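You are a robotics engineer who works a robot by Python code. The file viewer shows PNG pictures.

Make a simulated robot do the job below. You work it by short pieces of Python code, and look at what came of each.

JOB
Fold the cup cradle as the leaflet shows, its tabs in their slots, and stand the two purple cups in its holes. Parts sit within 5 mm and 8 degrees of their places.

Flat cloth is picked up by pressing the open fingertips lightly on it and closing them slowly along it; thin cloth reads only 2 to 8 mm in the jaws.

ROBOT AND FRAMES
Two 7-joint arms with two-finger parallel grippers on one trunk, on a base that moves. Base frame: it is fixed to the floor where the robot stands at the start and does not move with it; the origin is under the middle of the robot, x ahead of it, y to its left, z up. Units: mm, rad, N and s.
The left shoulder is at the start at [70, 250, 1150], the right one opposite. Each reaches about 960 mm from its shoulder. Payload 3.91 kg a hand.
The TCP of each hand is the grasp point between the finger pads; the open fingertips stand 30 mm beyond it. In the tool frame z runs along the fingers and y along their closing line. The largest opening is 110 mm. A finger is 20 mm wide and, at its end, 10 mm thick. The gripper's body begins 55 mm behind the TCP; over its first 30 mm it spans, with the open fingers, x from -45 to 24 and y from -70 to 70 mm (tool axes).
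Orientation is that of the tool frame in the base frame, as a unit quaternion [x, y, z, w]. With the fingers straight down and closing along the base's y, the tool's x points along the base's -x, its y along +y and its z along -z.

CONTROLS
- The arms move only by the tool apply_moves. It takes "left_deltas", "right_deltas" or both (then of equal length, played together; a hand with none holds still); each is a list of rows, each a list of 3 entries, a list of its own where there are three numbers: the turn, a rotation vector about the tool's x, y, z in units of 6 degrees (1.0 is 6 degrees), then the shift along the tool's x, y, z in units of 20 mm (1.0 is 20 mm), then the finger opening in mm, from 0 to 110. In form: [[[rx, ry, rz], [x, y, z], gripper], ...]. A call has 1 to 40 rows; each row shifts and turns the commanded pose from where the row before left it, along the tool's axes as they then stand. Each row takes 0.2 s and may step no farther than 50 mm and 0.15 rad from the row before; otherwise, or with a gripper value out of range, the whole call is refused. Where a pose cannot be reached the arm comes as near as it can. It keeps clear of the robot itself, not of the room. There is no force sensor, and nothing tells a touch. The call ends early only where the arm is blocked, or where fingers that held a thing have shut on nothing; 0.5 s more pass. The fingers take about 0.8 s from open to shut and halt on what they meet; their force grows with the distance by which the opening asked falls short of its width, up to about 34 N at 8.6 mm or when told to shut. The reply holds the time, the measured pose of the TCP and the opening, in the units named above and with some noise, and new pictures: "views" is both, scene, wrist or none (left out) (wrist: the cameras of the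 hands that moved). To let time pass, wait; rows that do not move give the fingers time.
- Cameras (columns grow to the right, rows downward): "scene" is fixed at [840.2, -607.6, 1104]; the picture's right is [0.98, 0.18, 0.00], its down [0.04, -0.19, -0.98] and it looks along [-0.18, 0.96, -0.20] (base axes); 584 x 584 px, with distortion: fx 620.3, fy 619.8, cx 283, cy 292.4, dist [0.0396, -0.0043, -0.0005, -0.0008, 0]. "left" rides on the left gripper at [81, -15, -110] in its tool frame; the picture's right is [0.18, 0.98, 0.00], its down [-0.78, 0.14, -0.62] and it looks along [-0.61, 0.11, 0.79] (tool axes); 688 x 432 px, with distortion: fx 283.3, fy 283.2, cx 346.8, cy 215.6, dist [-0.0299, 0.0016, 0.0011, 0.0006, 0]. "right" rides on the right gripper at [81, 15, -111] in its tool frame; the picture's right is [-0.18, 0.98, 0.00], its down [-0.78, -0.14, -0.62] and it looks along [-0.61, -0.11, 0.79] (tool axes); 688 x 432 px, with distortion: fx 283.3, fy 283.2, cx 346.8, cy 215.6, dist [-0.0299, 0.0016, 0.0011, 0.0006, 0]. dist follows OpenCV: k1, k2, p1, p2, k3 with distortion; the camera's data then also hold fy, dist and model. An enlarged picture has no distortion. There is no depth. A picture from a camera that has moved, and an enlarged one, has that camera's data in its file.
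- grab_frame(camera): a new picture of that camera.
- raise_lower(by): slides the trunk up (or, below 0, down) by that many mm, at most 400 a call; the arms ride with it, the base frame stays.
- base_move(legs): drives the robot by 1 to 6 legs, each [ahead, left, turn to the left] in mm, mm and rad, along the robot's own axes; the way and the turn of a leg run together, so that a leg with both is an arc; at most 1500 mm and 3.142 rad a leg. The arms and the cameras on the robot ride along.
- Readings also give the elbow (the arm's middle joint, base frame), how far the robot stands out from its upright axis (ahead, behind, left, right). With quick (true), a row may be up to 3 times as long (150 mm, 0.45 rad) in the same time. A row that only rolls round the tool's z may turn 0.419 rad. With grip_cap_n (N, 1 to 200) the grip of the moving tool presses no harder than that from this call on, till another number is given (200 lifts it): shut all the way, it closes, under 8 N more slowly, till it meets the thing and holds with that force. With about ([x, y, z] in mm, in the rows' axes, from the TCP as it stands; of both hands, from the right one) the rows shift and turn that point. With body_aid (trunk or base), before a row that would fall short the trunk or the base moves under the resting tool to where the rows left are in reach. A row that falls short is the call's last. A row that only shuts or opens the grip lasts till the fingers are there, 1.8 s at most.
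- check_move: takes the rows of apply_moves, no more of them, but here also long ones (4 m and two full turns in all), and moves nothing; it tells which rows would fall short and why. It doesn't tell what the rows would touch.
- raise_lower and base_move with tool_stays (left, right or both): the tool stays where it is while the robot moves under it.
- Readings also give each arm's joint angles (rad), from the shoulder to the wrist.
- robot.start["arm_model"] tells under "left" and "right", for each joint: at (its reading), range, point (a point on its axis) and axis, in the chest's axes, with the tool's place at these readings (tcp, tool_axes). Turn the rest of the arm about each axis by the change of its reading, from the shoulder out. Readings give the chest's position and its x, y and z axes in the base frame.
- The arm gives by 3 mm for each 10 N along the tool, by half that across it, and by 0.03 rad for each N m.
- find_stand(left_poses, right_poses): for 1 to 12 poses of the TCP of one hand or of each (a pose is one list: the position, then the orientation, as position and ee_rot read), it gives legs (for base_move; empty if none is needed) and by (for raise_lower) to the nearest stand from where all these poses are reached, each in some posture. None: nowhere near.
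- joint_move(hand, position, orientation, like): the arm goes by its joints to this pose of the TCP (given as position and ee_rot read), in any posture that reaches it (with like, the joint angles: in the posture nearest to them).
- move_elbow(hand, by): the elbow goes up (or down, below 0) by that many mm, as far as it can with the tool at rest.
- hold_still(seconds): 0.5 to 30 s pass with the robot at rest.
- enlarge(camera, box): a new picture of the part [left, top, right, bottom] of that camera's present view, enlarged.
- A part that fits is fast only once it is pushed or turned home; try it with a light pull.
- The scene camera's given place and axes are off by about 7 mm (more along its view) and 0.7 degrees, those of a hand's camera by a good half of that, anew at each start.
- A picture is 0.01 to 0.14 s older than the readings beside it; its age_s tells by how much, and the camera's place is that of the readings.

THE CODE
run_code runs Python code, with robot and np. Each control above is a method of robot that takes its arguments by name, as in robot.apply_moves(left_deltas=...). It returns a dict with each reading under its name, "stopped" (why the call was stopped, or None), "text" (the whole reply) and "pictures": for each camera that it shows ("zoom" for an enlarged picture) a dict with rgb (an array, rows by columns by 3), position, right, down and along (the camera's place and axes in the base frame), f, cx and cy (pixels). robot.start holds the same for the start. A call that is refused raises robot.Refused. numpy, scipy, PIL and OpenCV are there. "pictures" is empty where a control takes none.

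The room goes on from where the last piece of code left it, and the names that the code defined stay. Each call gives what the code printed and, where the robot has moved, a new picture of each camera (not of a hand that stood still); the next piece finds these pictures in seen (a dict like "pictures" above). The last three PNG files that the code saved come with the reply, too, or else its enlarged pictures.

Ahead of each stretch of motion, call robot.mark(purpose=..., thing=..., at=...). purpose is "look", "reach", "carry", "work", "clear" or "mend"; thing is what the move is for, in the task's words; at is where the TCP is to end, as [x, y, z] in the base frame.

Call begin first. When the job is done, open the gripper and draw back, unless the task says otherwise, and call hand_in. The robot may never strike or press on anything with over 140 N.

Request:
begin()

```text
The code runs in /workdir/runs/start0.
t: 0.0
left_position: [443.7, 291.8, 1121.1]
left_ee_rot: [-0.002, 1.0, -0.001, 0.0]
left_grip_width: 110.0
left_joint angles: [1.728, 1.089, -1.264, 2.138, 1.883, -1.901, 1.115]
left_elbow: [272.2, 595.6, 1186.7]
right_position: [499.5, -39.3, 1096.5]
right_ee_rot: [0.0, 1.0, -0.001, 0.0]
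right_grip_width: 109.9
right_joint angles: [1.511, 0.365, -1.127, 1.861, -1.504, 1.99, -1.644]
right_elbow: [447.1, -377.1, 1137.0]
trunk travel left (down, up): [-585.0, 355.0]
robot x, y, heading: [0.4, -0.4, -0.002]
stands out: [544.0, 290.0, 674.0, 450.0]
chest position: [3.9, 1.1, 1150.4]
chest axes: [[1.0, 0.0, -0.0037], [0.0, 1.0, -0.001], [0.0037, 0.001, 1.0]]
at 0 s; pictures: scene, right, left
```

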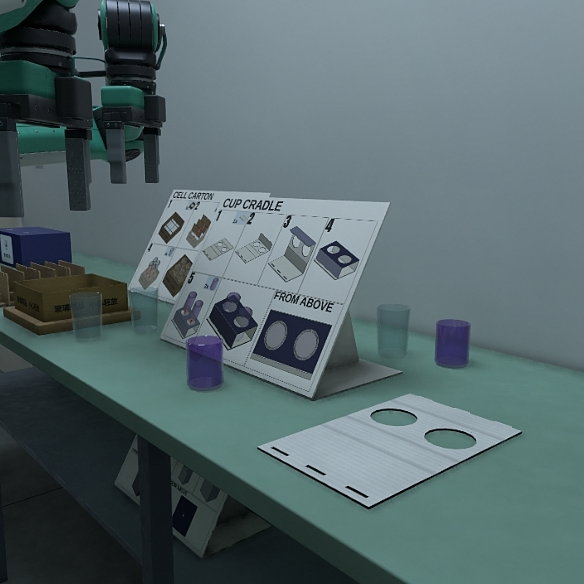

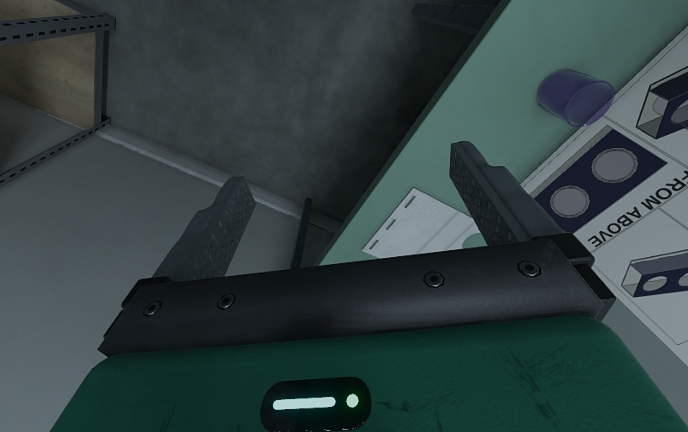

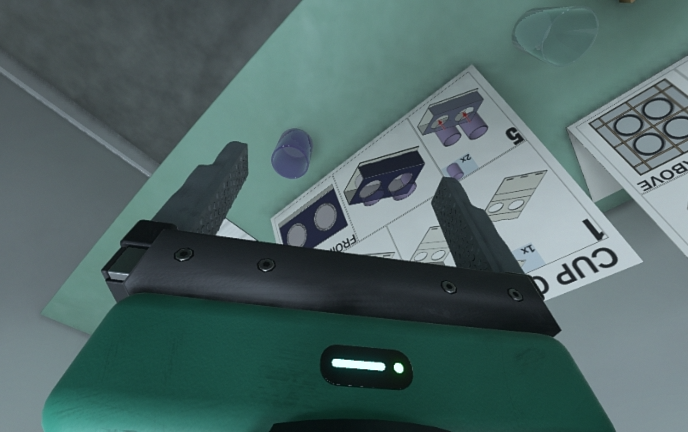

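```python
from PIL import Image
def save(p,name):
    Image.fromarray(np.asarray(p['rgb']).astype(np.uint8)).save(name)
print(robot.start.keys())
print(robot.start['arm_model'])
r=robot.enlarge(camera='scene',box=[150,190,400,410]); save(r['pictures']['zoom'],'a.png')
print({k:v for k,v in r['pictures']['zoom'].items() if k!='rgb'}, r['pictures']['zoom']['rgb'].shape)
r=robot.enlarge(camera='scene',box=[250,340,530,540]); save(r['pictures']['zoom'],'b.png')
```

```text
dict_keys(['stopped', 'text', 't', 'left_position', 'left_ee_rot', 'left_grip_width', 'left_joint angles', 'left_elbow', 'right_position', 'right_ee_rot', 'right_grip_width', 'right_joint angles', 'right_elbow', 'trunk travel left (down, up)', 'robot x, y, heading', 'stands out', 'chest position', 'chest axes', 'pictures', 'arm_model'])
{'left': {'at': [1.7284, 1.08821, -1.26292, 2.13873, 1.88391, -1.90031, 1.11561], 'range': [[-1.15192, 2.96706], [-0.40143, 2.56563], [-2.56563, 2.56563], [0.03491, 2.51327], [-2.86234, 2.86234], [-2.00713, 2.00713], [-3.00197, 3.00197]], 'point': [[65.7, 173.2, 0.8], [65.7, 248.8, 0.8], [120.7, 355.1, 9.9], [264.6, 594.2, 39.7], [329.9, 503.8, 84.2], [434.3, 290.1, 166.1], [434.7, 290.1, 111.1]], 'axis': [[0.0, -1.0, -0.001], [-0.1606, -0.001, 0.987], [-0.458, -0.8857, -0.0754], [0.418, -0.1397, -0.8976], [-0.415, 0.8496, -0.3255], [-0.8976, -0.4408, -0.0062], [-0.0064, -0.001, 1.0]], 'slides': [False, False, False, False, False, False, False], 'tcp': [435.6, 290.2, -23.9], 'tool_axes': [[-1.0, -0.0014, -0.0064], [-0.0014, 1.0, 0.001], [0.0064, 0.001, -1.0]]}, 'right': {'at': [1.51215, 0.36408, -1.12801, 1.86, -1.5043, 1.99037, -1.6441], 'range': [[-1.15192, 2.96706], [-0.40143, 2.56563], [-2.56563, 2.56563], [0.03491, 2.51327], [-2.86234, 2.86234], [-2.00713, 2.00713], [-3.00197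, 3.00197]], 'point': [[65.7, -175.6, 0.4], [65.7, -251.2, 0.3], [177.7, -293.9, -5.9], [445.8, -376.8, -12.1], [473.3, -271.0, 37.6], [489.5, -41.9, 140.4], [489.9, -41.9, 85.4]], 'axis': [[0.0, -1.0, -0.001], [-0.0549, 0.001, -0.9985], [0.933, -0.3561, -0.0517], [-0.1028, -0.4013, 0.9101], [0.0645, 0.9104, 0.4087], [-0.9972, 0.0738, -0.007], [0.0071, 0.0009, -1.0]], 'slides': [False, False, False, False, False, False, False], 'tcp': [490.9, -41.8, -49.6], 'tool_axes': [[-1.0, 0.0006, -0.0071], [0.0006, 1.0, 0.001], [0.0071, 0.0009, -1.0]]}}
{'position': array([ 840.2, -607.6, 1104. ]), 'right': array([0.983 , 0.1834, 0.    ]), 'down': array([ 0.036 , -0.1931, -0.9805]), 'along': array([-0.1798,  0.9639, -0.1964]), 'f': 1451.3, 'cx': 310.4, 'cy': 274.1, 'age_s': 0.059} (584, 584, 3)
at 0 s; pictures: a.png, b.png
```

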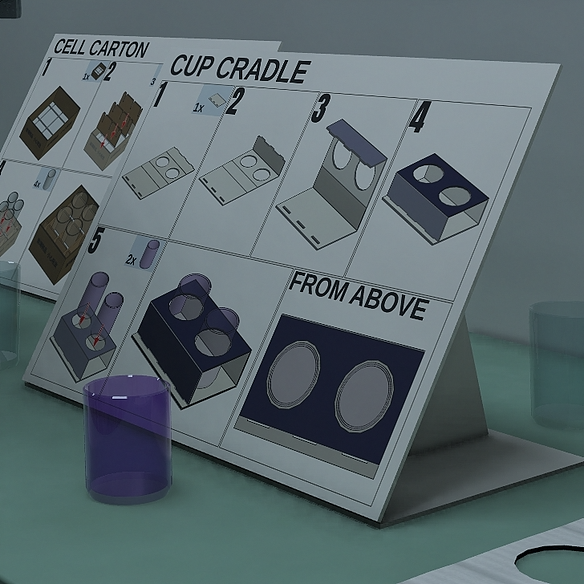

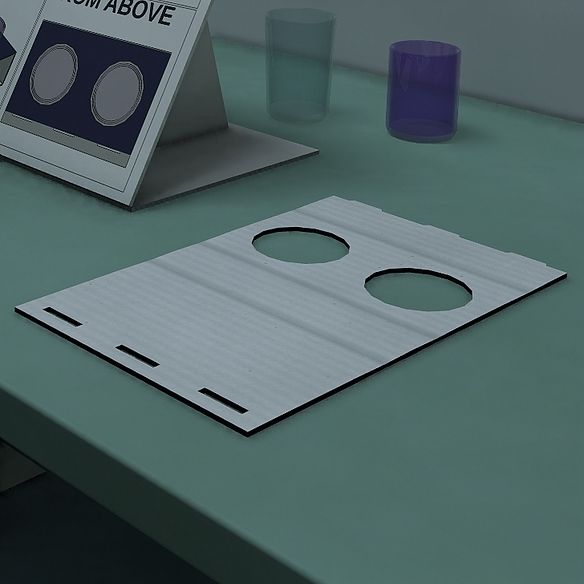

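```python
def zoom(cam,box,name):
    r=robot.enlarge(camera=cam,box=box); p=r['pictures']['zoom']; save(p,name); return p
z1=zoom('scene',[195,205,285,295],'a.png')
z2=zoom('scene',[265,205,365,305],'b.png')
z3=zoom('scene',[165,265,265,365],'c.png')
```

```text
at 0 s; pictures: a.png, b.png, c.png
```

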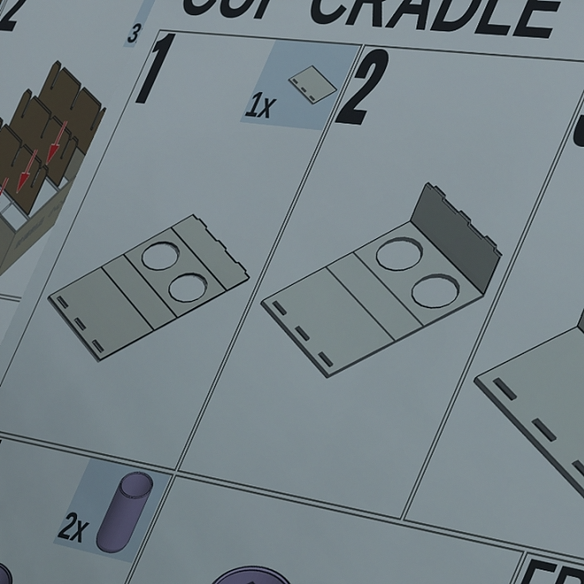

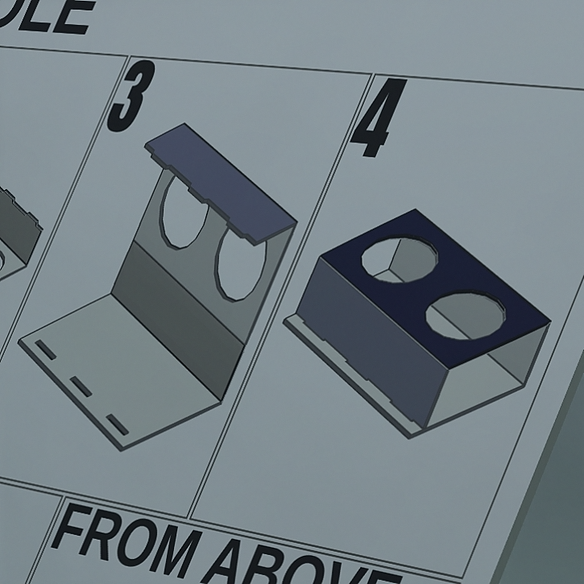

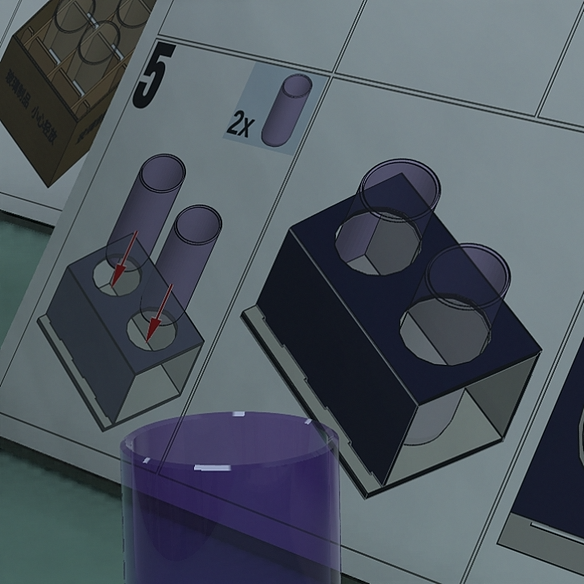

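```python
zA=zoom('scene',[250,400,390,520],'a.png')
zB=zoom('scene',[390,375,530,495],'b.png')
zR=zoom('right',[350,170,500,270],'c.png')
for z in (zA,zB,zR): print({k:v for k,v in z.items() if k!='rgb'}, z['rgb'].shape)
for c,p in robot.start['pictures'].items(): print(c,{k:v for k,v in p.items() if k!='rgb'})
```

```text
{'position': array([ 840.2, -607.6, 1104. ]), 'right': array([0.983 , 0.1834, 0.    ]), 'down': array([ 0.036 , -0.1931, -0.9805]), 'along': array([-0.1798,  0.9639, -0.1964]), 'f': 2592.4, 'cx': 137.6, 'cy': -406.7, 'age_s': 0.059} (584, 584, 3)
{'position': array([ 840.2, -607.6, 1104. ]), 'right': array([0.983 , 0.1834, 0.    ]), 'down': array([ 0.036 , -0.1931, -0.9805]), 'along': array([-0.1798,  0.9639, -0.1964]), 'f': 2604.7, 'cx': -447.5, 'cy': -304.5, 'age_s': 0.059} (584, 584, 3)
{'position': array([ 417.8,  -23.3, 1207.2]), 'right': array([ 0.1796,  0.9838, -0.0021]), 'down': array([ 0.7762, -0.1404,  0.6146]), 'along': array([ 0.6043, -0.112 , -0.7888]), 'f': 1216.6, 'cx': 5.1, 'cy': 197.9, 'age_s': 0.029} (433, 688, 3)
scene {'position': array([ 840.2, -607.6, 1104. ]), 'right': array([0.983 , 0.1834, 0.    ]), 'down': array([ 0.036 , -0.1931, -0.9805]), 'along': array([-0.1798,  0.9639, -0.1964]), 'f': 620.3, 'cx': 283.0, 'cy': 292.4, 'fy': 619.8, 'dist': array([ 0.0396, -0.0043, -0.0005, -0.0008,  0.    ]), 'model': 'radial', 'age_s': 0.059}
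right {'position': array([ 417.8,  -23.3, 1207.2]), 'right': array([ 0.1796,  0.9838, -0.0021]), 'down': array([ 0.7762, -0.1404,  0.6146]), 'along': array([ 0.6043, -0.112 , -0.7888]), 'f': 283.3, 'cx': 346.8, 'cy': 215.6, 'fy': 283.2, 'dist': array([-0.0299,  0.0016,  0.0011,  0.0006,  0.    ]), 'model': 'radial', 'age_s': 0.029}
left {'position': array([ 363.7,  277.9, 1233.2]), 'right': array([-0.1797,  0.9837, -0.0027]), 'down': array([0.7753, 0.1434, 0.6151]), 'along': array([ 0.6054,  0.1084, -0.7886]), 'f': 283.3, 'cx': 346.8, 'cy': 215.6, 'fy': 283.2, 'dist': array([-0.0299,  0.0016,  0.0011,  0.0006,  0.    ]), 'model': 'radial', 'age_s': 0.043}
at 0 s; pictures: a.png, b.png, c.png
```

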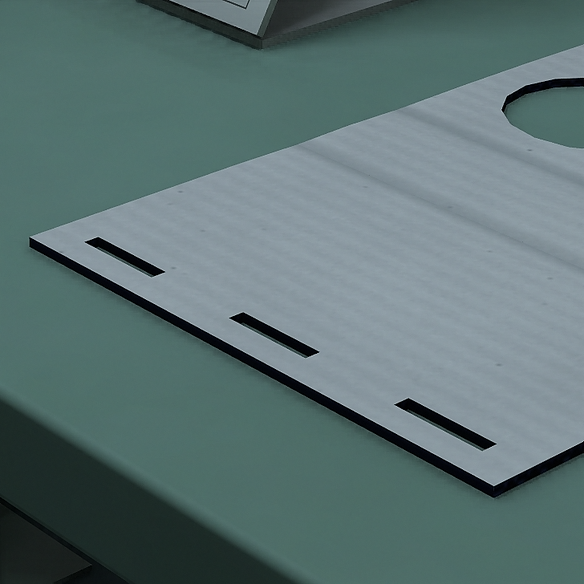

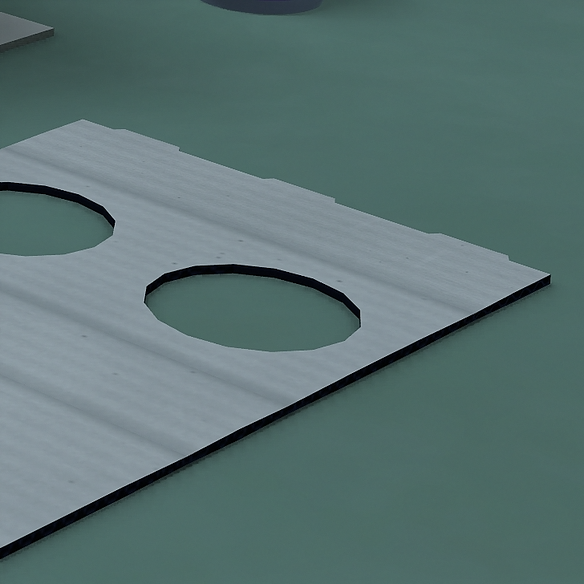

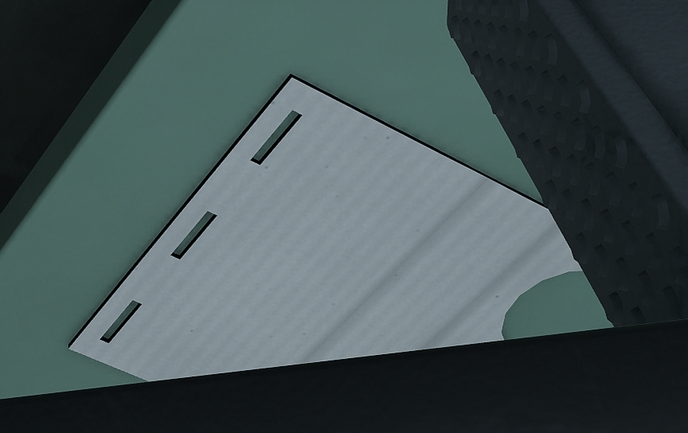

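```python
import cv2
from scipy.spatial.transform import Rotation as Rot
np.set_printoptions(precision=2,suppress=True,linewidth=150)
def ray(p,u,v):
    fx=p['f'];fy=p.get('fy',fx)
    if 'dist' in p and p['dist'] is not None:
        K=np.array([[fx,0,p['cx']],[0,fy,p['cy']],[0,0,1]])
        x,y=cv2.undistortPoints(np.array([[[u,v]]],float),K,np.array(p['dist']))[0,0]
    else: x=(u-p['cx'])/fx;y=(v-p['cy'])/fy
    d=x*np.array(p['right'])+y*np.array(p['down'])+np.array(p['along'])
    return np.array(p['position'],float),d/np.linalg.norm(d)
def proj(p,P):
    P=np.atleast_2d(P)-np.array(p['position'])
    c=np.stack([P@p['right'],P@p['down'],P@p['along']],1)
    fx=p['f'];fy=p.get('fy',fx)
    K=np.array([[fx,0,p['cx']],[0,fy,p['cy']],[0,0,1]])
    d=np.array(p['dist']) if 'dist' in p else np.zeros(5)
    return cv2.projectPoints(c,np.zeros(3),np.zeros(3),K,d)[0][:,0]
def tri(*rs):
    A=np.zeros((3,3));b=np.zeros(3)
    for o,d in rs:
        M=np.eye(3)-np.outer(d,d);A+=M;b+=M@o
    P=np.linalg.solve(A,b)
    return P,[np.linalg.norm(np.cross(P-o,d)) for o,d in rs]
def onz(p,u,v,z):
    o,d=ray(p,u,v);return o+d*(z-o[2])/d[2]
pairs=[((29,237),(291.5,76)),((495,487),(69,347)),((85,242),(293,110.5)),((165.5,272),(259,165)),((229,318),(208.5,211)),((319.5,352),(179,260)),((394,404),(133.5,300.5)),((496.5,444),(109,343))]
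for a,b in pairs: print(tri(ray(zA,*a),ray(zR,*b)))
S=robot.start['pictures']
print('cup',tri(ray(S['scene'],204.5,341),ray(S['right'],590,101),ray(S['left'],290,162)))
```

```text
(array([691.53,  40.2 , 792.65]), [np.float64(3.133799626197274), np.float64(3.133799626197507)])
(array([823.68, -69.09, 794.65]), [np.float64(3.026539430501555), np.float64(3.026539430501566)])
(array([707.57,  39.93, 793.04]), [np.float64(3.5439776170397437), np.float64(3.543977617039688)])
(array([732.43,  24.88, 793.64]), [np.float64(3.443274654177179), np.float64(3.4432746541772232)])
(array([753.03,   2.02, 793.88]), [np.float64(3.57590573050906), np.float64(3.5759057305091035)])
(array([777.99, -13.09, 794.67]), [np.float64(3.5580246744388395), np.float64(3.5580246744386756)])
(array([798.48, -35.83, 794.92]), [np.float64(3.5667665265707957), np.float64(3.566766526570521)])
(array([823.37, -50.25, 795.08]), [np.float64(3.4899050267460567), np.float64(3.4899050267459346)])
cup (array([564.5 , 235.84, 861.  ]), [np.float64(5.956584049681748), np.float64(8.572298282595922), np.float64(6.168068712552116)])
at 0 s; pictures: none, as the robot has not moved
```

```python
Z=794
A0=onz(zA,29,237,Z);B0=onz(zA,495,487,Z);C0=onz(zB,551,275,Z);D0=onz(zB,82,119,Z)
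print(A0,B0,C0,D0)
for a,b in ((A0,B0),(B0,C0),(C0,D0),(D0,A0)): print(np.linalg.norm(a-b),np.degrees(np.arctan2(*(b-a)[1::-1])))
eu=(B0-A0+C0-D0);eu/=np.linalg.norm(eu);ev=np.cross([0,0,1],eu)
def loc(P): return np.array([(P-A0)@eu,(P-A0)@ev,P[2]])
for n,z,pts in [('slot',zA,[(85,242),(100,237),(165.5,272),(151,277),(229,318),(244,312),(319.5,352),(305,358),(394,404),(408,398),(496.5,444),(483,451)]),
  ('creaseL',zA,[(303,143),(406,106)]),('creaseL',zB,[(5,149)]),('creaseR',zB,[(185,455),(288,404),(468,313)]),
  ('tab',zB,[(112,129),(123,128),(180,147),(178,151),(262,178),(273,178),(335,197),(334,203),(428,233),(440,233),(509,255),(510,260)]),
  ('hole2',zB,[(145,290),(234,264),(361,315),(275,352),(160,322),(345,341),(190,266),(320,279)]),
  ('table',S['scene'],[(0,335),(130,408),(420,583),(583,371),(480,350),(100,257)]),
  ('leaflet',S['scene'],[(313,400),(403,372),(159,340)]),
  ('cups base',S['scene'],[(205,385),(452,363),(392,352),(88,337),(145,330)])]:
    for q in pts:
        P=onz(z,*q,Z if n[0]!='t' or n=='tab' else Z-3);print(n,q,P,loc(P))
```

```text
[690.76  32.52 794.  ] [821.71 -72.42 794.  ] [993.53 133.66 794.  ] [862.75 237.3  794.  ]
167.8106045272313 -38.70603767049098
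268.3072698919319 50.1807152814838
166.8673309611477 141.6032688346671
267.426732588171 -130.02561250902272
slot (85, 242) [706.35  32.3  794.  ] [ 12.33   9.54 794.  ]
slot (100, 237) [709.73  36.06 794.  ] [ 12.63  14.59 794.  ]
slot (165.5, 272) [730.87  18.64 794.  ] [ 40.02  14.14 794.  ]
slot (151, 277) [727.63  15.09 794.  ] [ 39.7    9.34 794.  ]
slot (229, 318) [751.2   -3.81 794.  ] [ 69.91   9.25 794.  ]
slot (244, 312) [754.48   0.11 794.  ] [ 70.03  14.37 794.  ]
slot (319.5, 352) [775.88 -17.4  794.  ] [ 97.67  14.01 794.  ]
slot (305, 358) [772.72 -21.09 794.  ] [ 97.51   9.15 794.  ]
slot (394, 404) [796.25 -39.61 794.  ] [127.45   9.33 794.  ]
slot (408, 398) [799.28 -36.15 794.  ] [127.66  13.93 794.  ]
slot (496.5, 444) [821.12 -53.64 794.  ] [155.64  13.86 794.  ]
slot (483, 451) [818.22 -57.33 794.  ] [155.68   9.17 794.  ]
creaseL (303, 143) [756.28 109.04 794.  ] [  3.55 100.68 794.  ]
creaseL (406, 106) [783.88 142.71 794.  ] [  4.15 144.21 794.  ]
creaseL (5, 149) [837.87 204.86 794.  ] [  7.64 226.46 794.  ]
creaseR (185, 455) [884.81   4.38 794.  ] [169.29  98.93 794.  ]
creaseR (288, 404) [912.2   37.14 794.  ] [170.3  141.62 794.  ]
creaseR (468, 313) [966.15 102.68 794.  ] [171.65 226.49 794.  ]
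tab (112, 129) [872.39 229.64 794.  ] [ 19.2  267.36 794.  ]
tab (123, 128) [876.   231.25 794.  ] [ 21.01 270.86 794.  ]
tab (180, 147) [893.72 217.08 794.  ] [ 43.71 270.82 794.  ]
tab (178, 151) [892.92 213.33 794.  ] [ 45.41 267.39 794.  ]
tab (262, 178) [917.8  194.47 794.  ] [ 76.62 268.15 794.  ]
tab (273, 178) [921.2  195.11 794.  ] [ 78.89 270.77 794.  ]
tab (335, 197) [938.74 182.58 794.  ] [100.41 271.9  794.  ]
tab (334, 203) [937.93 177.56 794.  ] [102.91 267.47 794.  ]
tab (428, 233) [963.07 158.74 794.  ] [134.29 268.42 794.  ]
tab (440, 233) [966.59 159.4  794.  ] [136.64 271.13 794.  ]
tab (509, 255) [984.08 146.25 794.  ] [158.51 271.75 794.  ]
tab (510, 260) [983.76 142.55 794.  ] [160.56 268.65 794.  ]
hole2 (145, 290) [878.58 101.79 794.  ] [103.71 171.23 794.  ]
hole2 (234, 264) [904.6 124.9 794. ] [109.66 205.51 794.  ]
hole2 (361, 315) [936.81  95.89 794.  ] [152.93 202.9  794.  ]
hole2 (275, 352) [911.45  67.65 794.  ] [150.7  165.01 794.  ]
hole2 (160, 322) [881.89  81.08 794.  ] [119.21 157.09 794.  ]
hole2 (345, 341) [930.65  78.06 794.  ] [159.22 185.12 794.  ]
hole2 (190, 266) [891.98 121.11 794.  ] [102.15 194.68 794.  ]
hole2 (320, 279) [928.06 118.64 794.  ] [131.91 215.24 794.  ]
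table (0, 335) [101.09 423.98 791.  ] [-705.11  -61.36  791.  ]
table (130, 408) [497.48 122.37 791.  ] [-207.14  -50.19  791.  ]
table (420, 583) [ 865.27 -168.65  791.  ] [261.85 -48.57 791.  ]
table (583, 371) [1130.19  398.12  791.  ] [115.8  559.77 791.  ]
table (480, 350) [986.95 486.5  791.  ] [-51.3  539.62 791.  ]
table (100, 257) [-206.96 1441.72  791.  ] [-1580.31   542.58   791.  ]
leaflet (313, 400) [733.58 186.96 794.  ] [-62.76 147.47 794.  ]
leaflet (403, 372) [854.35 330.24 794.  ] [-57.61 334.78 794.  ]
leaflet (159, 340) [414.29 434.04 794.  ] [-466.45  141.71  794.  ]
cups base (205, 385) [570.79 217.49 794.  ] [-209.1    69.88  794.  ]
cups base (452, 363) [932.26 391.25 794.  ] [-34.7  431.05 794.  ]
cups base (392, 352) [836.16 435.23 794.  ] [-137.27  405.56  794.  ]
cups base (88, 337) [276.69 430.03 794.  ] [-571.56   52.82  794.  ]
cups base (145, 330) [360.53 497.19 794.  ] [-547.85  157.59  794.  ]
at 0 s; pictures: none, as the robot has not moved
```

```python
zH=zoom('scene',[0,0,230,230],'a.png')
zF=zoom('scene',[0,120,100,220],'b.png')
zG=zoom('scene',[85,100,185,200],'c.png')
for q in [(42,315),(300,0)]: print(loc(onz(S['left'],*q,791)))
print(loc(np.array([0,0,0.])),loc(S['scene']['position']))
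print(proj(S['right'],[[840,-607,0],[840,-607,1104]]))
```

```text
[723.08 -57.47 791.  ]
[-362.89  -51.04  791.  ]
[-519.94 -455.93    0.  ] [ 515.81 -407.47 1104.  ]
[[237.29 142.29]
 [ 16.88 445.78]]
at 0 s; pictures: a.png, b.png, c.png
```

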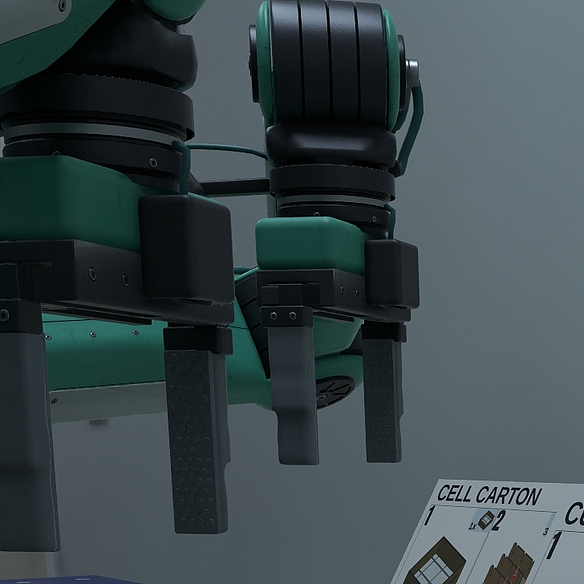

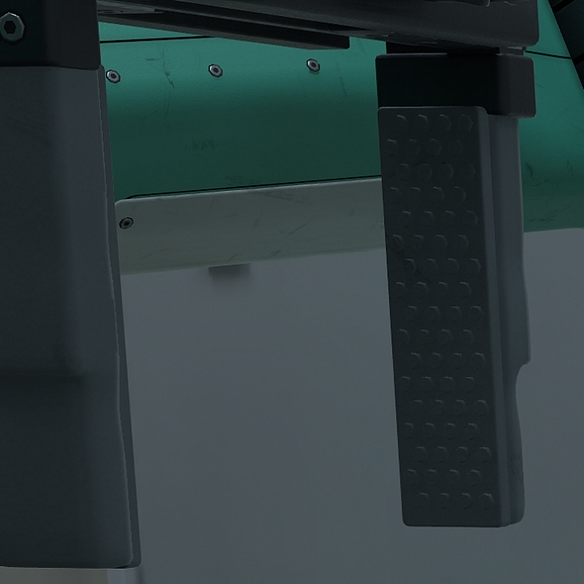

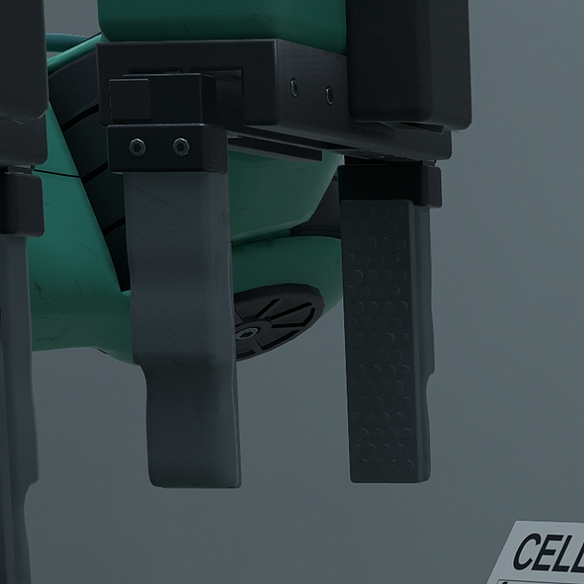

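```python
zR1=zoom('right',[150,160,310,280],'a.png')
zR2=zoom('right',[410,125,570,245],'b.png')
zS=zoom('scene',[0,330,300,584],'c.png')
```

```text
at 0 s; pictures: a.png, b.png, c.png
```

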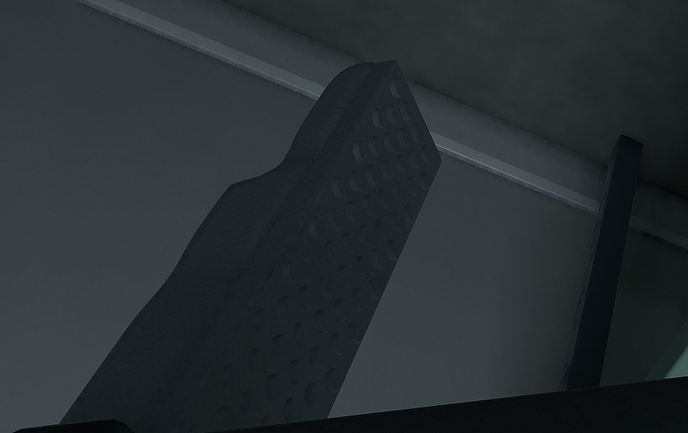

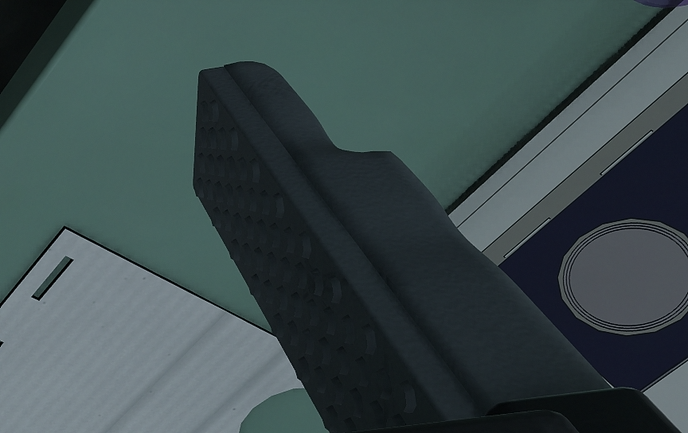

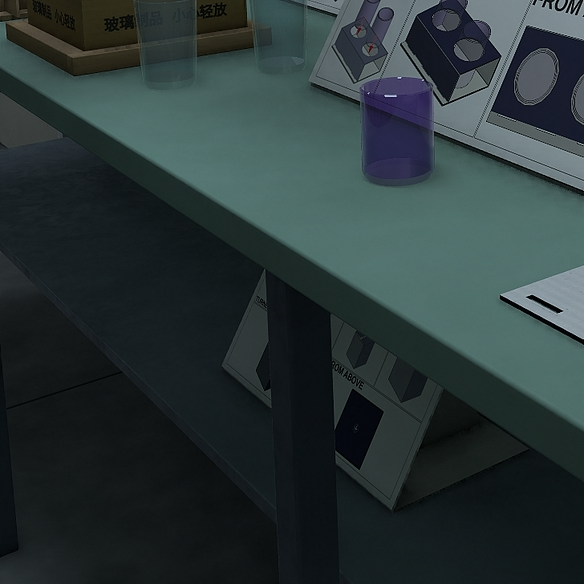

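```python
print('rack foot',onz(S['right'],108,122,0),loc(onz(S['right'],108,122,0)))
print('table leg feet',loc(onz(S['right'],308,199,0)),loc(onz(S['right'],415,10,0)))
print('leaflet top L',[ (loc(x[0]),x[1]) for x in [tri(ray(S['scene'],223,196),ray(S['left'],642,262))]])
print('leaflet bot L',[ (loc(x[0]),x[1]) for x in [tri(ray(S['scene'],159,338),ray(S['left'],472,65))]])
print('leaflet bot R',[ (loc(x[0]),x[1]) for x in [tri(ray(S['scene'],312,398),ray(S['left'],271,217))]])
o,d=ray(S['scene'],390,202); t=(-62-(o-A0)@eu)/(d@eu); print('leaflet top R',loc(o+t*d))
AM=robot.start['arm_model']
def fk(h,q,full=False):
    m=AM[h];R=np.eye(3);t=np.zeros(3);ps=[];axs=[]
    for i in range(7):
        p=np.array(m['point'][i]);a=np.array(m['axis'][i]);a=a/np.linalg.norm(a)
        ps.append(R@p+t);axs.append(R@a)
        Ri=Rot.from_rotvec(a*(q[i]-m['at'][i])).as_matrix()
        t=t+R@(p-Ri@p);R=R@Ri
    P=R@np.array(m['tcp'])+t;T=R@np.array(m['tool_axes']).T
    return (P,T,np.array(ps),np.array(axs)) if full else (P,T)
for h in ('left','right'):
    m=AM[h];p=np.array(m['point']);print(np.linalg.norm(p[3]-p[1]),np.linalg.norm(p[5]-p[3]),np.linalg.norm(p[5]-m['tcp']))
def ik(h,P,T,q0,iters=60,cen=0.02):
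    q=np.array(q0,float);rg=np.array(AM[h]['range']);mid=rg.mean(1);hw=(rg[:,1]-rg[:,0])/2
    for k in range(iters):
        p,t,ps,axs=fk(h,q,True)
        e=np.r_[(P-p)/300,Rot.from_matrix(T@t.T).as_rotvec()]
        J=np.r_[np.cross(axs,p-ps).T/300,axs.T]
        Ji=J.T@np.linalg.inv(J@J.T+1e-4*np.eye(6))
        dq=Ji@e+(np.eye(7)-Ji@J)@(-cen*((q-mid)/hw)**5*5)*(k<iters-6)
        n=np.abs(dq).max()
        if n>0.3:dq*=0.3/n
        q=np.clip(q+dq,rg[:,0],rg[:,1])
    p,t,ps,axs=fk(h,q,True)
    return q,np.linalg.norm(P-p),np.linalg.norm(Rot.from_matrix(T@t.T).as_rotvec()),ps[3],np.minimum(q-rg[:,0],rg[:,1]-q).min()
print(robot.start['text'])
```

```text
rack foot [  641.26 -1133.95     0.  ] [ 688.26 -943.08    0.  ]
table leg feet [650.58   0.34   0.  ] [-263.89    7.37    0.  ]
leaflet top L [(array([-491.55,  312.04, 1053.27]), [np.float64(3.886534165324477), np.float64(3.8865341653247154)])]
leaflet bot L [(array([-492.8 ,  158.39,  789.78]), [np.float64(1.6151747724987138), np.float64(1.6151747724987926)])]
leaflet bot R [(array([-67.38, 149.6 , 794.79]), [np.float64(0.3272625797467119), np.float64(0.32726257974647255)])]
leaflet top R [ -62.    295.13 1056.3 ]
400.4691998144177 370.47518135497285 190.00447363154373
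400.5060923381816 370.5724625494992 190.00518413980183
t: 0.0
left_position: [443.7, 291.8, 1121.1]
left_ee_rot: [-0.002, 1.0, -0.001, 0.0]
left_grip_width: 110.0
left_joint angles: [1.728, 1.089, -1.264, 2.138, 1.883, -1.901, 1.115]
left_elbow: [272.2, 595.6, 1186.7]
right_position: [499.5, -39.3, 1096.5]
right_ee_rot: [0.0, 1.0, -0.001, 0.0]
right_grip_width: 109.9
right_joint angles: [1.511, 0.365, -1.127, 1.861, -1.504, 1.99, -1.644]
right_elbow: [447.1, -377.1, 1137.0]
trunk travel left (down, up): [-585.0, 355.0]
robot x, y, heading: [0.4, -0.4, -0.002]
stands out: [544.0, 290.0, 674.0, 450.0]
chest position: [3.9, 1.1, 1150.4]
chest axes: [[1.0, 0.0, -0.0037], [0.0, 1.0, -0.001], [0.0037, 0.001, 1.0]]
at 0 s; pictures: none, as the robot has not moved
```

```python
for q in [(120,128),(300,205),(335,222)]: print('wall',loc(onz(S['right'],*q,0)))
for q in [(0,55),(155,165)]: print('wall',loc(onz(S['left'],*q,0)))
for q in [(112,20),(200,0),(400,0)]: print('floor',loc(onz(S['right'],*q,0)))
zC1=zoom('scene',[165,322,245,402],'a.png')
zC2=zoom('scene',[412,303,492,383],'b.png')
zC3=zoom('right',[500,50,660,150],'c.png')
```

```text
wall [ 693.3  -893.36    0.  ]
wall [705.74 -21.52   0.  ]
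wall [721.51 192.51   0.  ]
wall [ 735.75 -813.95    0.  ]
wall [ 730.75 -147.49    0.  ]
floor [ 263.69 -940.35    0.  ]
floor [  58.99 -664.96    0.  ]
floor [-262.54  -54.86    0.  ]
at 0 s; pictures: a.png, b.png, c.png
```

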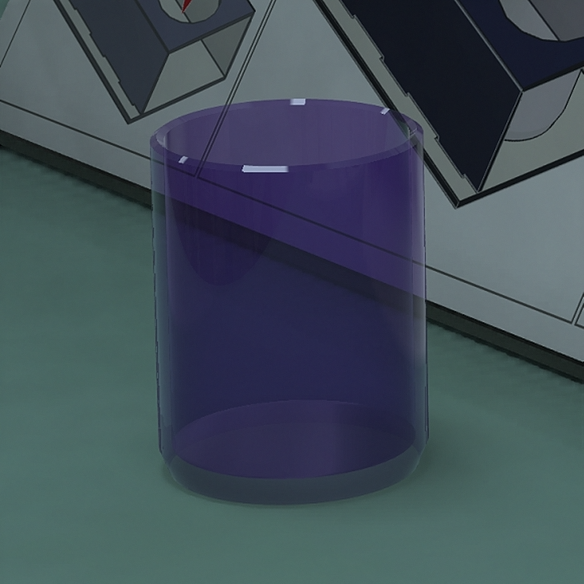

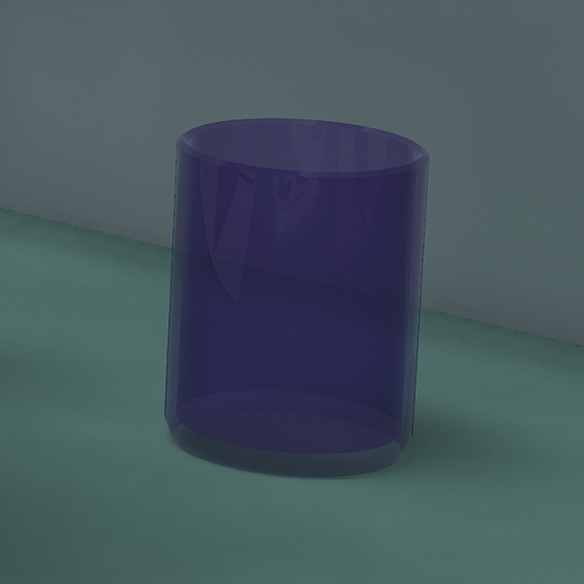

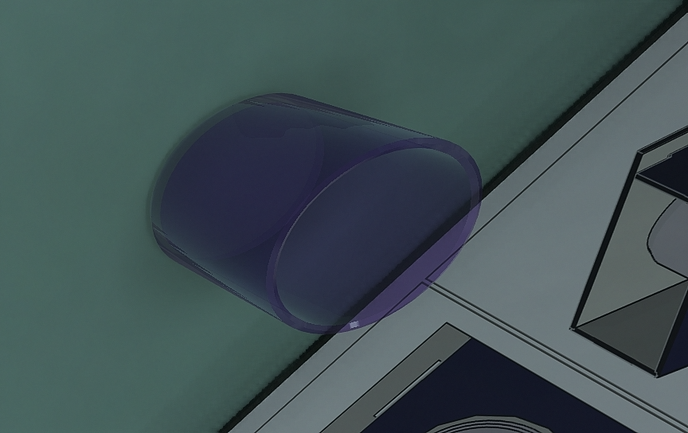

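```python
from scipy.spatial.transform import Slerp
from scipy.optimize import least_squares
def Rx(a): return Rot.from_euler('x',a,degrees=True).as_matrix()
def Ry(a): return Rot.from_euler('y',a,degrees=True).as_matrix()
def Rz(a): return Rot.from_euler('z',a,degrees=True).as_matrix()
def frame(z,x):
    z=np.array(z,float);z/=np.linalg.norm(z);x=np.array(x,float);x=x-z*(x@z);x/=np.linalg.norm(x)
    return np.stack([x,np.cross(z,x),z],1)
def rows_from(p0,R0,poses):
    rows=[];p=p0.copy();R=R0.copy()
    for P,T,g in poses:
        rows.append([(Rot.from_matrix(R.T@T).as_rotvec()/np.radians(6)).tolist(),(R.T@(P-p)/20).tolist(),float(g)]);p=P;R=T
    return rows
sd=lambda a:np.sin(np.radians(a));cd=lambda a:np.cos(np.radians(a))
Rv=frame([0,0,-1],[1,0,0])
def tipp(t,R): return np.array(t,float)-30*R[:,2]
def about(P,R,c,a): c=np.array(c,float);return c+Rx(a)@(P-c),Rx(a)@R
R1=Rx(-7)@Rv;P1=tipp([113,253,792],R1)
P1b=tipp([113,222,834],R1)
R2=frame([-sd(40),0,-cd(40)],[1,0,0]);P2=tipp([150,228,812],R2)
c1=[0,99,794];c2=[0,99,837];c3=[0,226,794]
R5=frame([-cd(30),0,-sd(30)],[0,0,1]);P5=tipp([150,12,810],R5)
seqR=[(P1+[0,0,120],R1),(P1,R1),(P1b,R1),about(P2,R2,c3,-35),about(P2,R2,c3,25),(P2,R2),about(P2,R2,c1,45),about(P2,R2,c1,90),about(P2,R2,c1,115),about(P2,R2,c1,90),about(P5,R5,c2,-90),about(P5,R5,c2,-45),(P5,R5)]
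RL1=frame([cd(40)*sd(45),cd(40)*cd(45),-sd(40)],[0,0,1]);PL1=tipp([84,185,802],RL1)
RL2=frame([cd(40),0,-sd(40)],[0,0,1]);PL2=tipp([18,62,802],RL2)
seqL=[(PL1+[0,0,120],RL1),(PL1,RL1),(PL2+[0,0,30],RL2),(PL2,RL2)]
st=robot.start
for stand in ([30,-420,0],):
  Rb=Rz(-90)
  for h,seq in (('right',seqR),('left',seqL)):
    ps=[(Rb@(P-np.array(stand)),Rb@R,30) for P,R in seq]
    p0=np.array(st[h+'_position']);R0=Rot.from_quat(st[h+'_ee_rot']).as_matrix()
    for pre in ([[],[(p0+[30,-30,0],Rz(-90)@R0,30),(p0+[90,-40,-50],Rz(-180)@R0,30)]] if h=='right' else [[]]):
        try:
            r=robot.check_move(**{h+'_deltas':rows_from(p0,R0,pre+ps[:11 if pre else 20])});print(h,len(pre),r['text'])
        except robot.Refused as e: print(h,'refused',e)
```

```text
right 0 right hand would fall short: row 1, 2, 3, 4, 5, 6, 7, 8, 9, 10, 11, 12, 13 (row 1: joint 7 at its end (1 is at the shoulder); short by 87.0 mm and 0.593 rad; another posture of the arm reaches the last pose; with body_aid the robot looks for a place from which the rows are in reach)
right 2 every row is in reach
left 0 left hand would fall short: row 1 (row 1: the arm would meet the other arm; short by 18.0 mm and 0.105 rad; another posture of the arm reaches the last pose; with body_aid the robot looks for a place from which the rows are in reach)
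at 0 s; pictures: scene
```

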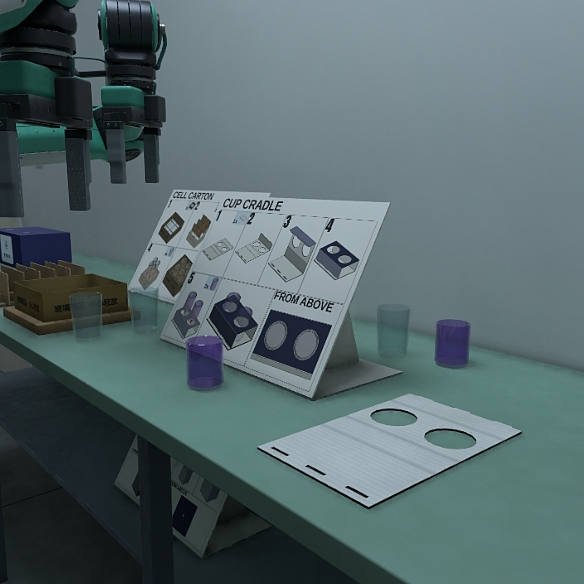

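```python
Rc2=frame([-0.35,0.5,-0.8],[0,1,0]);Pc2=tipp([-35,431,848],Rc2)
for stand in ([30,-420,0],[30,-400,0],[60,-400,0]):
    h='right'
    seq=seqR+[(P5+[60,0,120],R5),(Pc2+[60,-30,60],Rc2),(Pc2,Rc2)]
    ps=[(Rb@(P-np.array(stand)),Rb@R,30) for P,R in seq]
    p0=np.array(st[h+'_position']);R0=Rot.from_quat(st[h+'_ee_rot']).as_matrix()
    pre=[(p0+[30,-30,0],Rz(-90)@R0,30),(p0+[90,-40,-50],Rz(-180)@R0,30)]
    for idx in ([0,1,5,6,7,10,11,12],[0,14,15]):
      try:
        r=robot.check_move(**{h+'_deltas':rows_from(p0,R0,pre+[ps[i] for i in idx])});print(h,r['text'])
      except robot.Refused as e: print(h,'refused',e)
    if stand[0]==30 and stand[1]==-400:
      q=np.array(st[h+'_joint angles']);pp,RR=p0,R0
      for P,R,g in pre+ps:
        sl=Slerp([0,1],Rot.from_matrix([RR,R]))
        for s in np.linspace(0,1,8)[1:]:
            q,ep,er,el,mg=ik(h,pp+(P-pp)*s-np.array([4,1,1150]),sl(s).as_matrix(),q,12)
        pp,RR=P,R;print(q,round(ep,1),round(er,3),Rb.T@el+stand+np.array([0,0,1150]),round(mg,2))
print(r.keys())
```

```text
right right hand would fall short: row 9, 10 (row 9: joint 3, 5 at its end (1 is at the shoulder); short by 26.0 mm and 0.297 rad; another posture of the arm reaches the last pose; with body_aid the robot looks for a place from which the rows are in reach)
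right every row is in reach
right right hand would fall short: row 9, 10 (row 9: joint 3, 5 at its end (1 is at the shoulder); short by 32.0 mm and 0.367 rad; another posture of the arm reaches the last pose; with body_aid the robot looks for a place from which the rows are in reach)
right every row is in reach
[ 1.96  0.48 -1.7   1.79 -1.22  1.55 -0.29] 0.0 0.0 [ 449.63    2.5  1286.73] 0.45
[ 1.94  0.44 -1.85  1.64 -1.25  1.44  1.13] 0.0 0.0 [ 435.64   12.42 1278.15] 0.57
[ 1.74  0.33 -1.91  1.32 -1.24  1.41  2.49] 0.0 0.0 [ 393.21   45.56 1210.07] 0.52
[ 1.51  0.31 -1.86  1.25 -1.42  1.33  2.48] 0.0 0.0 [ 386.43   51.15 1122.79] 0.52
[ 1.55  0.38 -1.8   1.42 -1.45  1.4   2.58] 0.0 0.0 [ 413.25   43.6  1137.73] 0.42
[ 1.27  0.49 -1.57  1.   -0.83  1.47  2.15] 0.0 0.0 [ 453.04   11.22 1043.12] 0.54
[ 1.22  0.87 -1.61  1.79 -1.65  0.54  2.23] 0.0 0.0 [ 573.89  -77.25 1057.25] 0.73
[ 1.22  0.75 -1.49  1.53 -1.24  0.95  2.13] 0.0 0.0 [ 538.3   -45.26 1046.6 ] 0.87
[ 0.97  1.   -1.25  2.12 -2.24  0.6   2.5 ] 0.0 0.0 [ 608.06 -139.68 1025.05] 0.39
[-0.19  0.6  -0.31  2.36 -2.51  0.33  1.46] 0.0 0.0 [ 503.3  -378.29  819.96] 0.16
[-0.09  0.91 -0.78  2.22 -2.16 -0.5   0.8 ] 0.0 0.0 [ 588.58 -342.67  893.71] 0.29
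[ 0.19  1.01 -0.85  2.36 -0.77 -0.38 -0.03] 0.0 0.0 [ 612.58 -277.94  932.58] 0.16
[ 0.65  0.73 -0.8   1.61 -0.64  1.5   0.06] 0.0 0.0 [ 536.35 -136.93  912.94] 0.51
[ 0.58  0.92 -0.84  1.93 -0.96  1.23 -0.51] 0.0 0.0 [ 589.83 -182.51  945.11] 0.58
[ 0.37  1.02 -0.84  2.11 -1.34  0.81 -1.08] 0.0 0.0 [ 614.72 -240.55  949.38] 0.41
[ 0.46  1.26 -0.67  2.22 -1.05  0.91 -1.06] 0.0 0.0 [ 657.66 -259.67 1035.8 ] 0.29
[ 1.22  0.26 -1.15  1.24 -2.17  1.12  1.  ] 0.0 0.0 [ 368.1    35.93 1024.7 ] 0.67
[ 1.31  0.1  -1.44  0.93 -2.01  0.87  1.  ] 0.0 0.0 [ 300.77   53.62 1052.66] 0.5
right right hand would fall short: row 9, 10 (row 9: joint 3, 5 at its end (1 is at the shoulder); short by 7.0 mm and 0.07 rad; another posture of the arm reaches the last pose; with body_aid the robot looks for a place from which the rows are in reach)
right every row is in reach
dict_keys(['stopped', 'text', 'every row is in reach', 'pictures'])
at 0 s; pictures: scene
```

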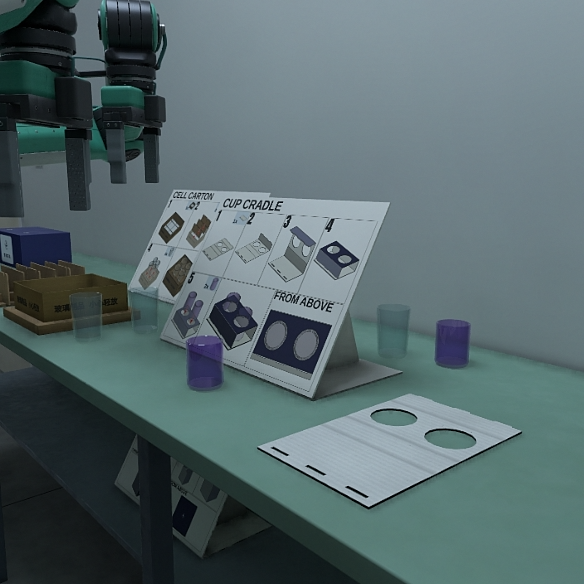

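```python
R2=frame([-sd(45),0,-cd(45)],[1,0,0]);P2=tipp([150,228,814],R2)
seq=[(P1+[0,0,120],R1),(P1,R1),about(P2,R2,c3,-30),about(P2,R2,c3,20),(P2,R2),about(P2,R2,c1,45),about(P2,R2,c1,110),about(P2,R2,c1,90),about(P5,R5,c2,-90),about(P5,R5,c2,-45),(P5,R5),(Pc2+[60,-30,60],Rc2),(Pc2,Rc2)]
h='right'
for stand in ([-40,-400,0],[-100,-400,0],[-40,-400,100],[-100,-400,100],[-100,-440,50]):
    ps=[(Rb@(P-np.array(stand)),Rb@R,30) for P,R in seq]
    pre=[(p0+(ps[0][0]-p0)/3,Rz(-90)@R0,30),(p0+(ps[0][0]-p0)*2/3,Rz(-180)@R0,30)]
    print(stand)
    for idx in ([0,1,2,4,5,6,8,9,10],[0,11,12]):
      try:
        r=robot.check_move(**{h+'_deltas':rows_from(p0,R0,pre+[ps[i] for i in idx])});print('  ',r['text'][:150])
      except robot.Refused as e: print(h,'refused',e)
    q=np.array(st[h+'_joint angles']);pp,RR=p0,R0
    for i,(P,R,g) in enumerate(pre+ps):
        sl=Slerp([0,1],Rot.from_matrix([RR,R]))
        for s in np.linspace(0,1,10)[1:]:
            q,ep,er,el,mg=ik(h,pp+(P-pp)*s-np.array([4,1,1150]),sl(s).as_matrix(),q,8)
        pp,RR=P,R
        if i in(3,4,7,8,10,12,14):print('  ',q,round(ep,1),round(er,3),(Rb.T@el+stand+np.array([0,0,1150])).round(),round(mg,2))
```

```text
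[-40, -400, 0]
   right hand would fall short: row 10, 11 (row 10: joint 3, 5 at its end (1 is at the shoulder); short by 61.0 mm and 0.698 rad; another posture of the 
   every row is in reach
   [ 1.52  0.45 -1.86  1.32 -1.44  1.33  2.41] 0.0 0.0 [ 369.   33. 1125.] 0.59
   [ 1.24  0.65 -1.52  1.06 -0.81  1.44  2.03] 0.0 0.0 [ 437.  -21. 1043.] 0.57
   [ 1.11  1.19 -1.44  2.06 -1.68  0.36  1.98] 0.0 0.0 [ 575. -183. 1079.] 0.45
   [-0.35  0.98 -0.36  2.22 -2.7  -0.41  1.55] 0.0 0.0 [ 538. -394.  927.] 0.16
   [ 1.74  0.78 -2.49  1.56 -2.86 -1.48  2.35] 2.9 0.015 [ 485.  -44. 1183.] 0.0
   [ 1.9   1.03 -2.57  2.07 -2.86 -0.49  0.75] 81.4 0.141 [ 549. -126. 1204.] 0.0
   [ 1.94 -0.11 -2.57  1.14 -2.82 -0.22  3.  ] 163.6 0.301 [ 155.   41. 1279.] 0.0
[-100, -400, 0]
   every row is in reach
   every row is in reach
   [ 1.51  0.57 -1.84  1.35 -1.47  1.35  2.33] 0.0 0.0 [ 349.   13. 1123.] 0.66
   [ 1.24  0.7  -1.53  1.   -0.8   1.52  1.94] 0.0 0.0 [ 395.  -33. 1048.] 0.48
   [ 1.02  1.29 -1.33  2.01 -1.27  0.39  1.54] 0.0 0.0 [ 531. -223. 1088.] 0.51
   [-0.48  0.45  0.21  2.16 -0.85  0.72 -0.33] 0.0 0.0 [ 330. -483.  824.] 0.36
   [ 0.49  0.79 -0.49  1.5  -0.66  1.81  0.09] 0.0 0.0 [ 429. -181.  906.] 0.19
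   [-0.04  1.1  -0.3   1.99 -1.11  1.09 -1.38] 0.0 0.0 [ 505. -321.  964.] 0.53
   [ 1.12  0.31 -1.06  1.12 -2.15  1.03  0.79] 0.0 0.0 [258.  18. 992.] 0.71
[-40, -400, 100]
   right hand would fall short: row 10, 11 (row 10: joint 3, 5 at its end (1 is at the shoulder); short by 57.0 mm and 0.663 rad; another posture of the 
   every row is in reach
   [ 1.31  0.41 -1.78  1.18 -1.59  1.28  2.36] 0.0 0.0 [ 351.   27. 1149.] 0.64
   [ 1.06  0.53 -1.4   0.83 -0.93  1.46  1.88] 0.0 0.0 [ 395.  -22. 1081.] 0.54
   [ 0.83  1.1  -1.34  1.92 -1.66  0.26  1.78] 0.0 0.0 [ 560. -184. 1121.] 0.59
   [-0.11  1.01 -0.78  1.96 -2.52 -0.67  1.3 ] 0.0 0.0 [ 542. -345. 1024.] 0.35
   [ 1.52  0.68 -2.48  1.37 -2.86 -1.52  2.21] 2.1 0.011 [ 454.  -18. 1218.] 0.0
   [ 1.52  0.95 -2.54  1.86 -2.84 -0.5   0.52] 0.0 0.0 [ 531.  -95. 1222.] 0.02
   [ 1.33  0.18 -1.79  0.9  -1.75  0.58  0.96] 0.0 0.0 [ 264.   50. 1152.] 0.58
[-100, -400, 100]
   every row is in reach
   every row is in reach
   [ 1.3   0.51 -1.76  1.21 -1.6   1.28  2.28] 0.0 0.0 [ 330.   10. 1151.] 0.72
   [ 1.07  0.57 -1.41  0.75 -0.91  1.54  1.79] 0.0 0.0 [ 351.  -28. 1087.] 0.46
   [ 0.71  1.19 -1.18  1.87 -1.2   0.33  1.29] 0.0 0.0 [ 515. -220. 1129.] 0.64
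   [-0.46  0.38  0.13  1.91 -0.76  0.87 -0.6 ] 0.0 0.0 [ 303. -481.  910.] 0.6
   [ 0.47  0.73 -0.6   1.3  -0.76  1.86 -0.14] 0.0 0.0 [ 410. -181.  986.] 0.15
   [ 0.    1.01 -0.49  1.79 -1.13  1.04 -1.59] 0.0 0.0 [ 485. -315. 1030.] 0.72
   [ 1.02  0.26 -1.08  0.98 -2.18  0.87  0.71] 0.0 0.0 [ 237.    4. 1053.] 0.66
[-100, -440, 50]
   every row is in reach
   every row is in reach
   [ 1.39  0.46 -1.79  1.1  -1.5   1.33  2.2 ] 0.0 0.0 [ 311.  -13. 1132.] 0.67
   [ 1.17  0.49 -1.44  0.59 -0.88  1.64  1.78] 0.0 0.0 [ 323.  -39. 1064.] 0.36
   [ 0.89  1.17 -1.24  1.83 -1.21  0.41  1.39] 0.0 0.0 [ 512. -234. 1096.] 0.68
   [-0.37  0.46  0.1   1.97 -0.79  0.75 -0.46] 0.0 0.0 [ 330. -484.  859.] 0.54
   [ 0.6   0.72 -0.62  1.26 -0.71  1.88 -0.05] 0.0 0.0 [ 405. -186.  955.] 0.13
   [ 0.16  1.04 -0.53  1.8  -1.1   1.08 -1.48] 0.0 0.0 [ 490. -323.  993.] 0.71
   [ 1.15  0.21 -1.13  0.82 -2.04  0.88  0.62] 0.0 0.0 [ 215.   -9. 1049.] 0.61
at 0 s; pictures: scene
```

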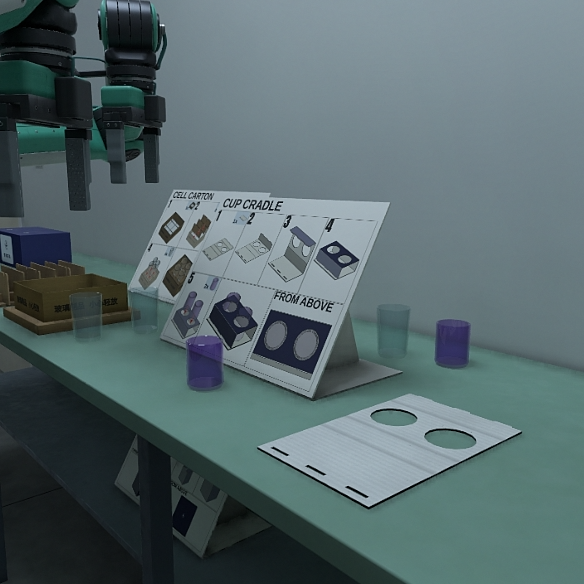

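```python
tgt=(A0-120*eu-405*ev)[:2];th=np.arctan2(ev[1],ev[0])
V=np.array([[np.sin(th),-(1-np.cos(th))],[1-np.cos(th),np.sin(th)]])/th
leg=np.linalg.solve(V,tgt);print(tgt,th,leg)
zL0=zoom('left',[240,20,688,300],'a.png')
zL1=zoom('left',[150,120,310,240],'b.png')
zL2=zoom('left',[400,160,560,280],'c.png')
robot.mark(purpose='reach',thing='cup cradle',at=(np.r_[tgt,0]+Rz(np.degrees(th))@np.array(st['right_position'])).tolist())
r=robot.base_move(legs=[[float(leg[0]),float(leg[1]),float(th)]]);print(r['text']);last=r
print(loc(np.r_[r['robot x, y, heading'][:2],0]))
```

```text
[ 344.51 -209.42] 0.8979401298934004 [ 227.02 -349.83]
t: 2.9
left_position: [392.7, 318.7, 1120.8]
left_ee_rot: [-0.436, 0.9, -0.001, 0.0]
left_grip_width: 110.0
left_joint angles: [1.728, 1.089, -1.262, 2.14, 1.885, -1.901, 1.115]
left_elbow: [49.4, 370.0, 1184.9]
right_position: [686.7, 155.0, 1097.0]
right_ee_rot: [-0.435, 0.9, -0.001, 0.001]
right_grip_width: 109.9
right_joint angles: [1.513, 0.363, -1.127, 1.861, -1.503, 1.991, -1.642]
right_elbow: [921.7, -89.3, 1134.7]
trunk travel left (down, up): [-585.0, 355.0]
robot x, y, heading: [343.6, -211.1, 0.898]
stands out: [544.0, 290.0, 675.0, 450.0]
chest position: [347.3, -207.6, 1150.3]
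chest axes: [[0.6226, 0.7825, -0.0034], [-0.7825, 0.6226, -0.0014], [0.001, 0.0036, 1.0]]
[-119.67 -406.88    0.  ]
at 3 s; pictures: scene, right, left, a.png, b.png, c.png
```

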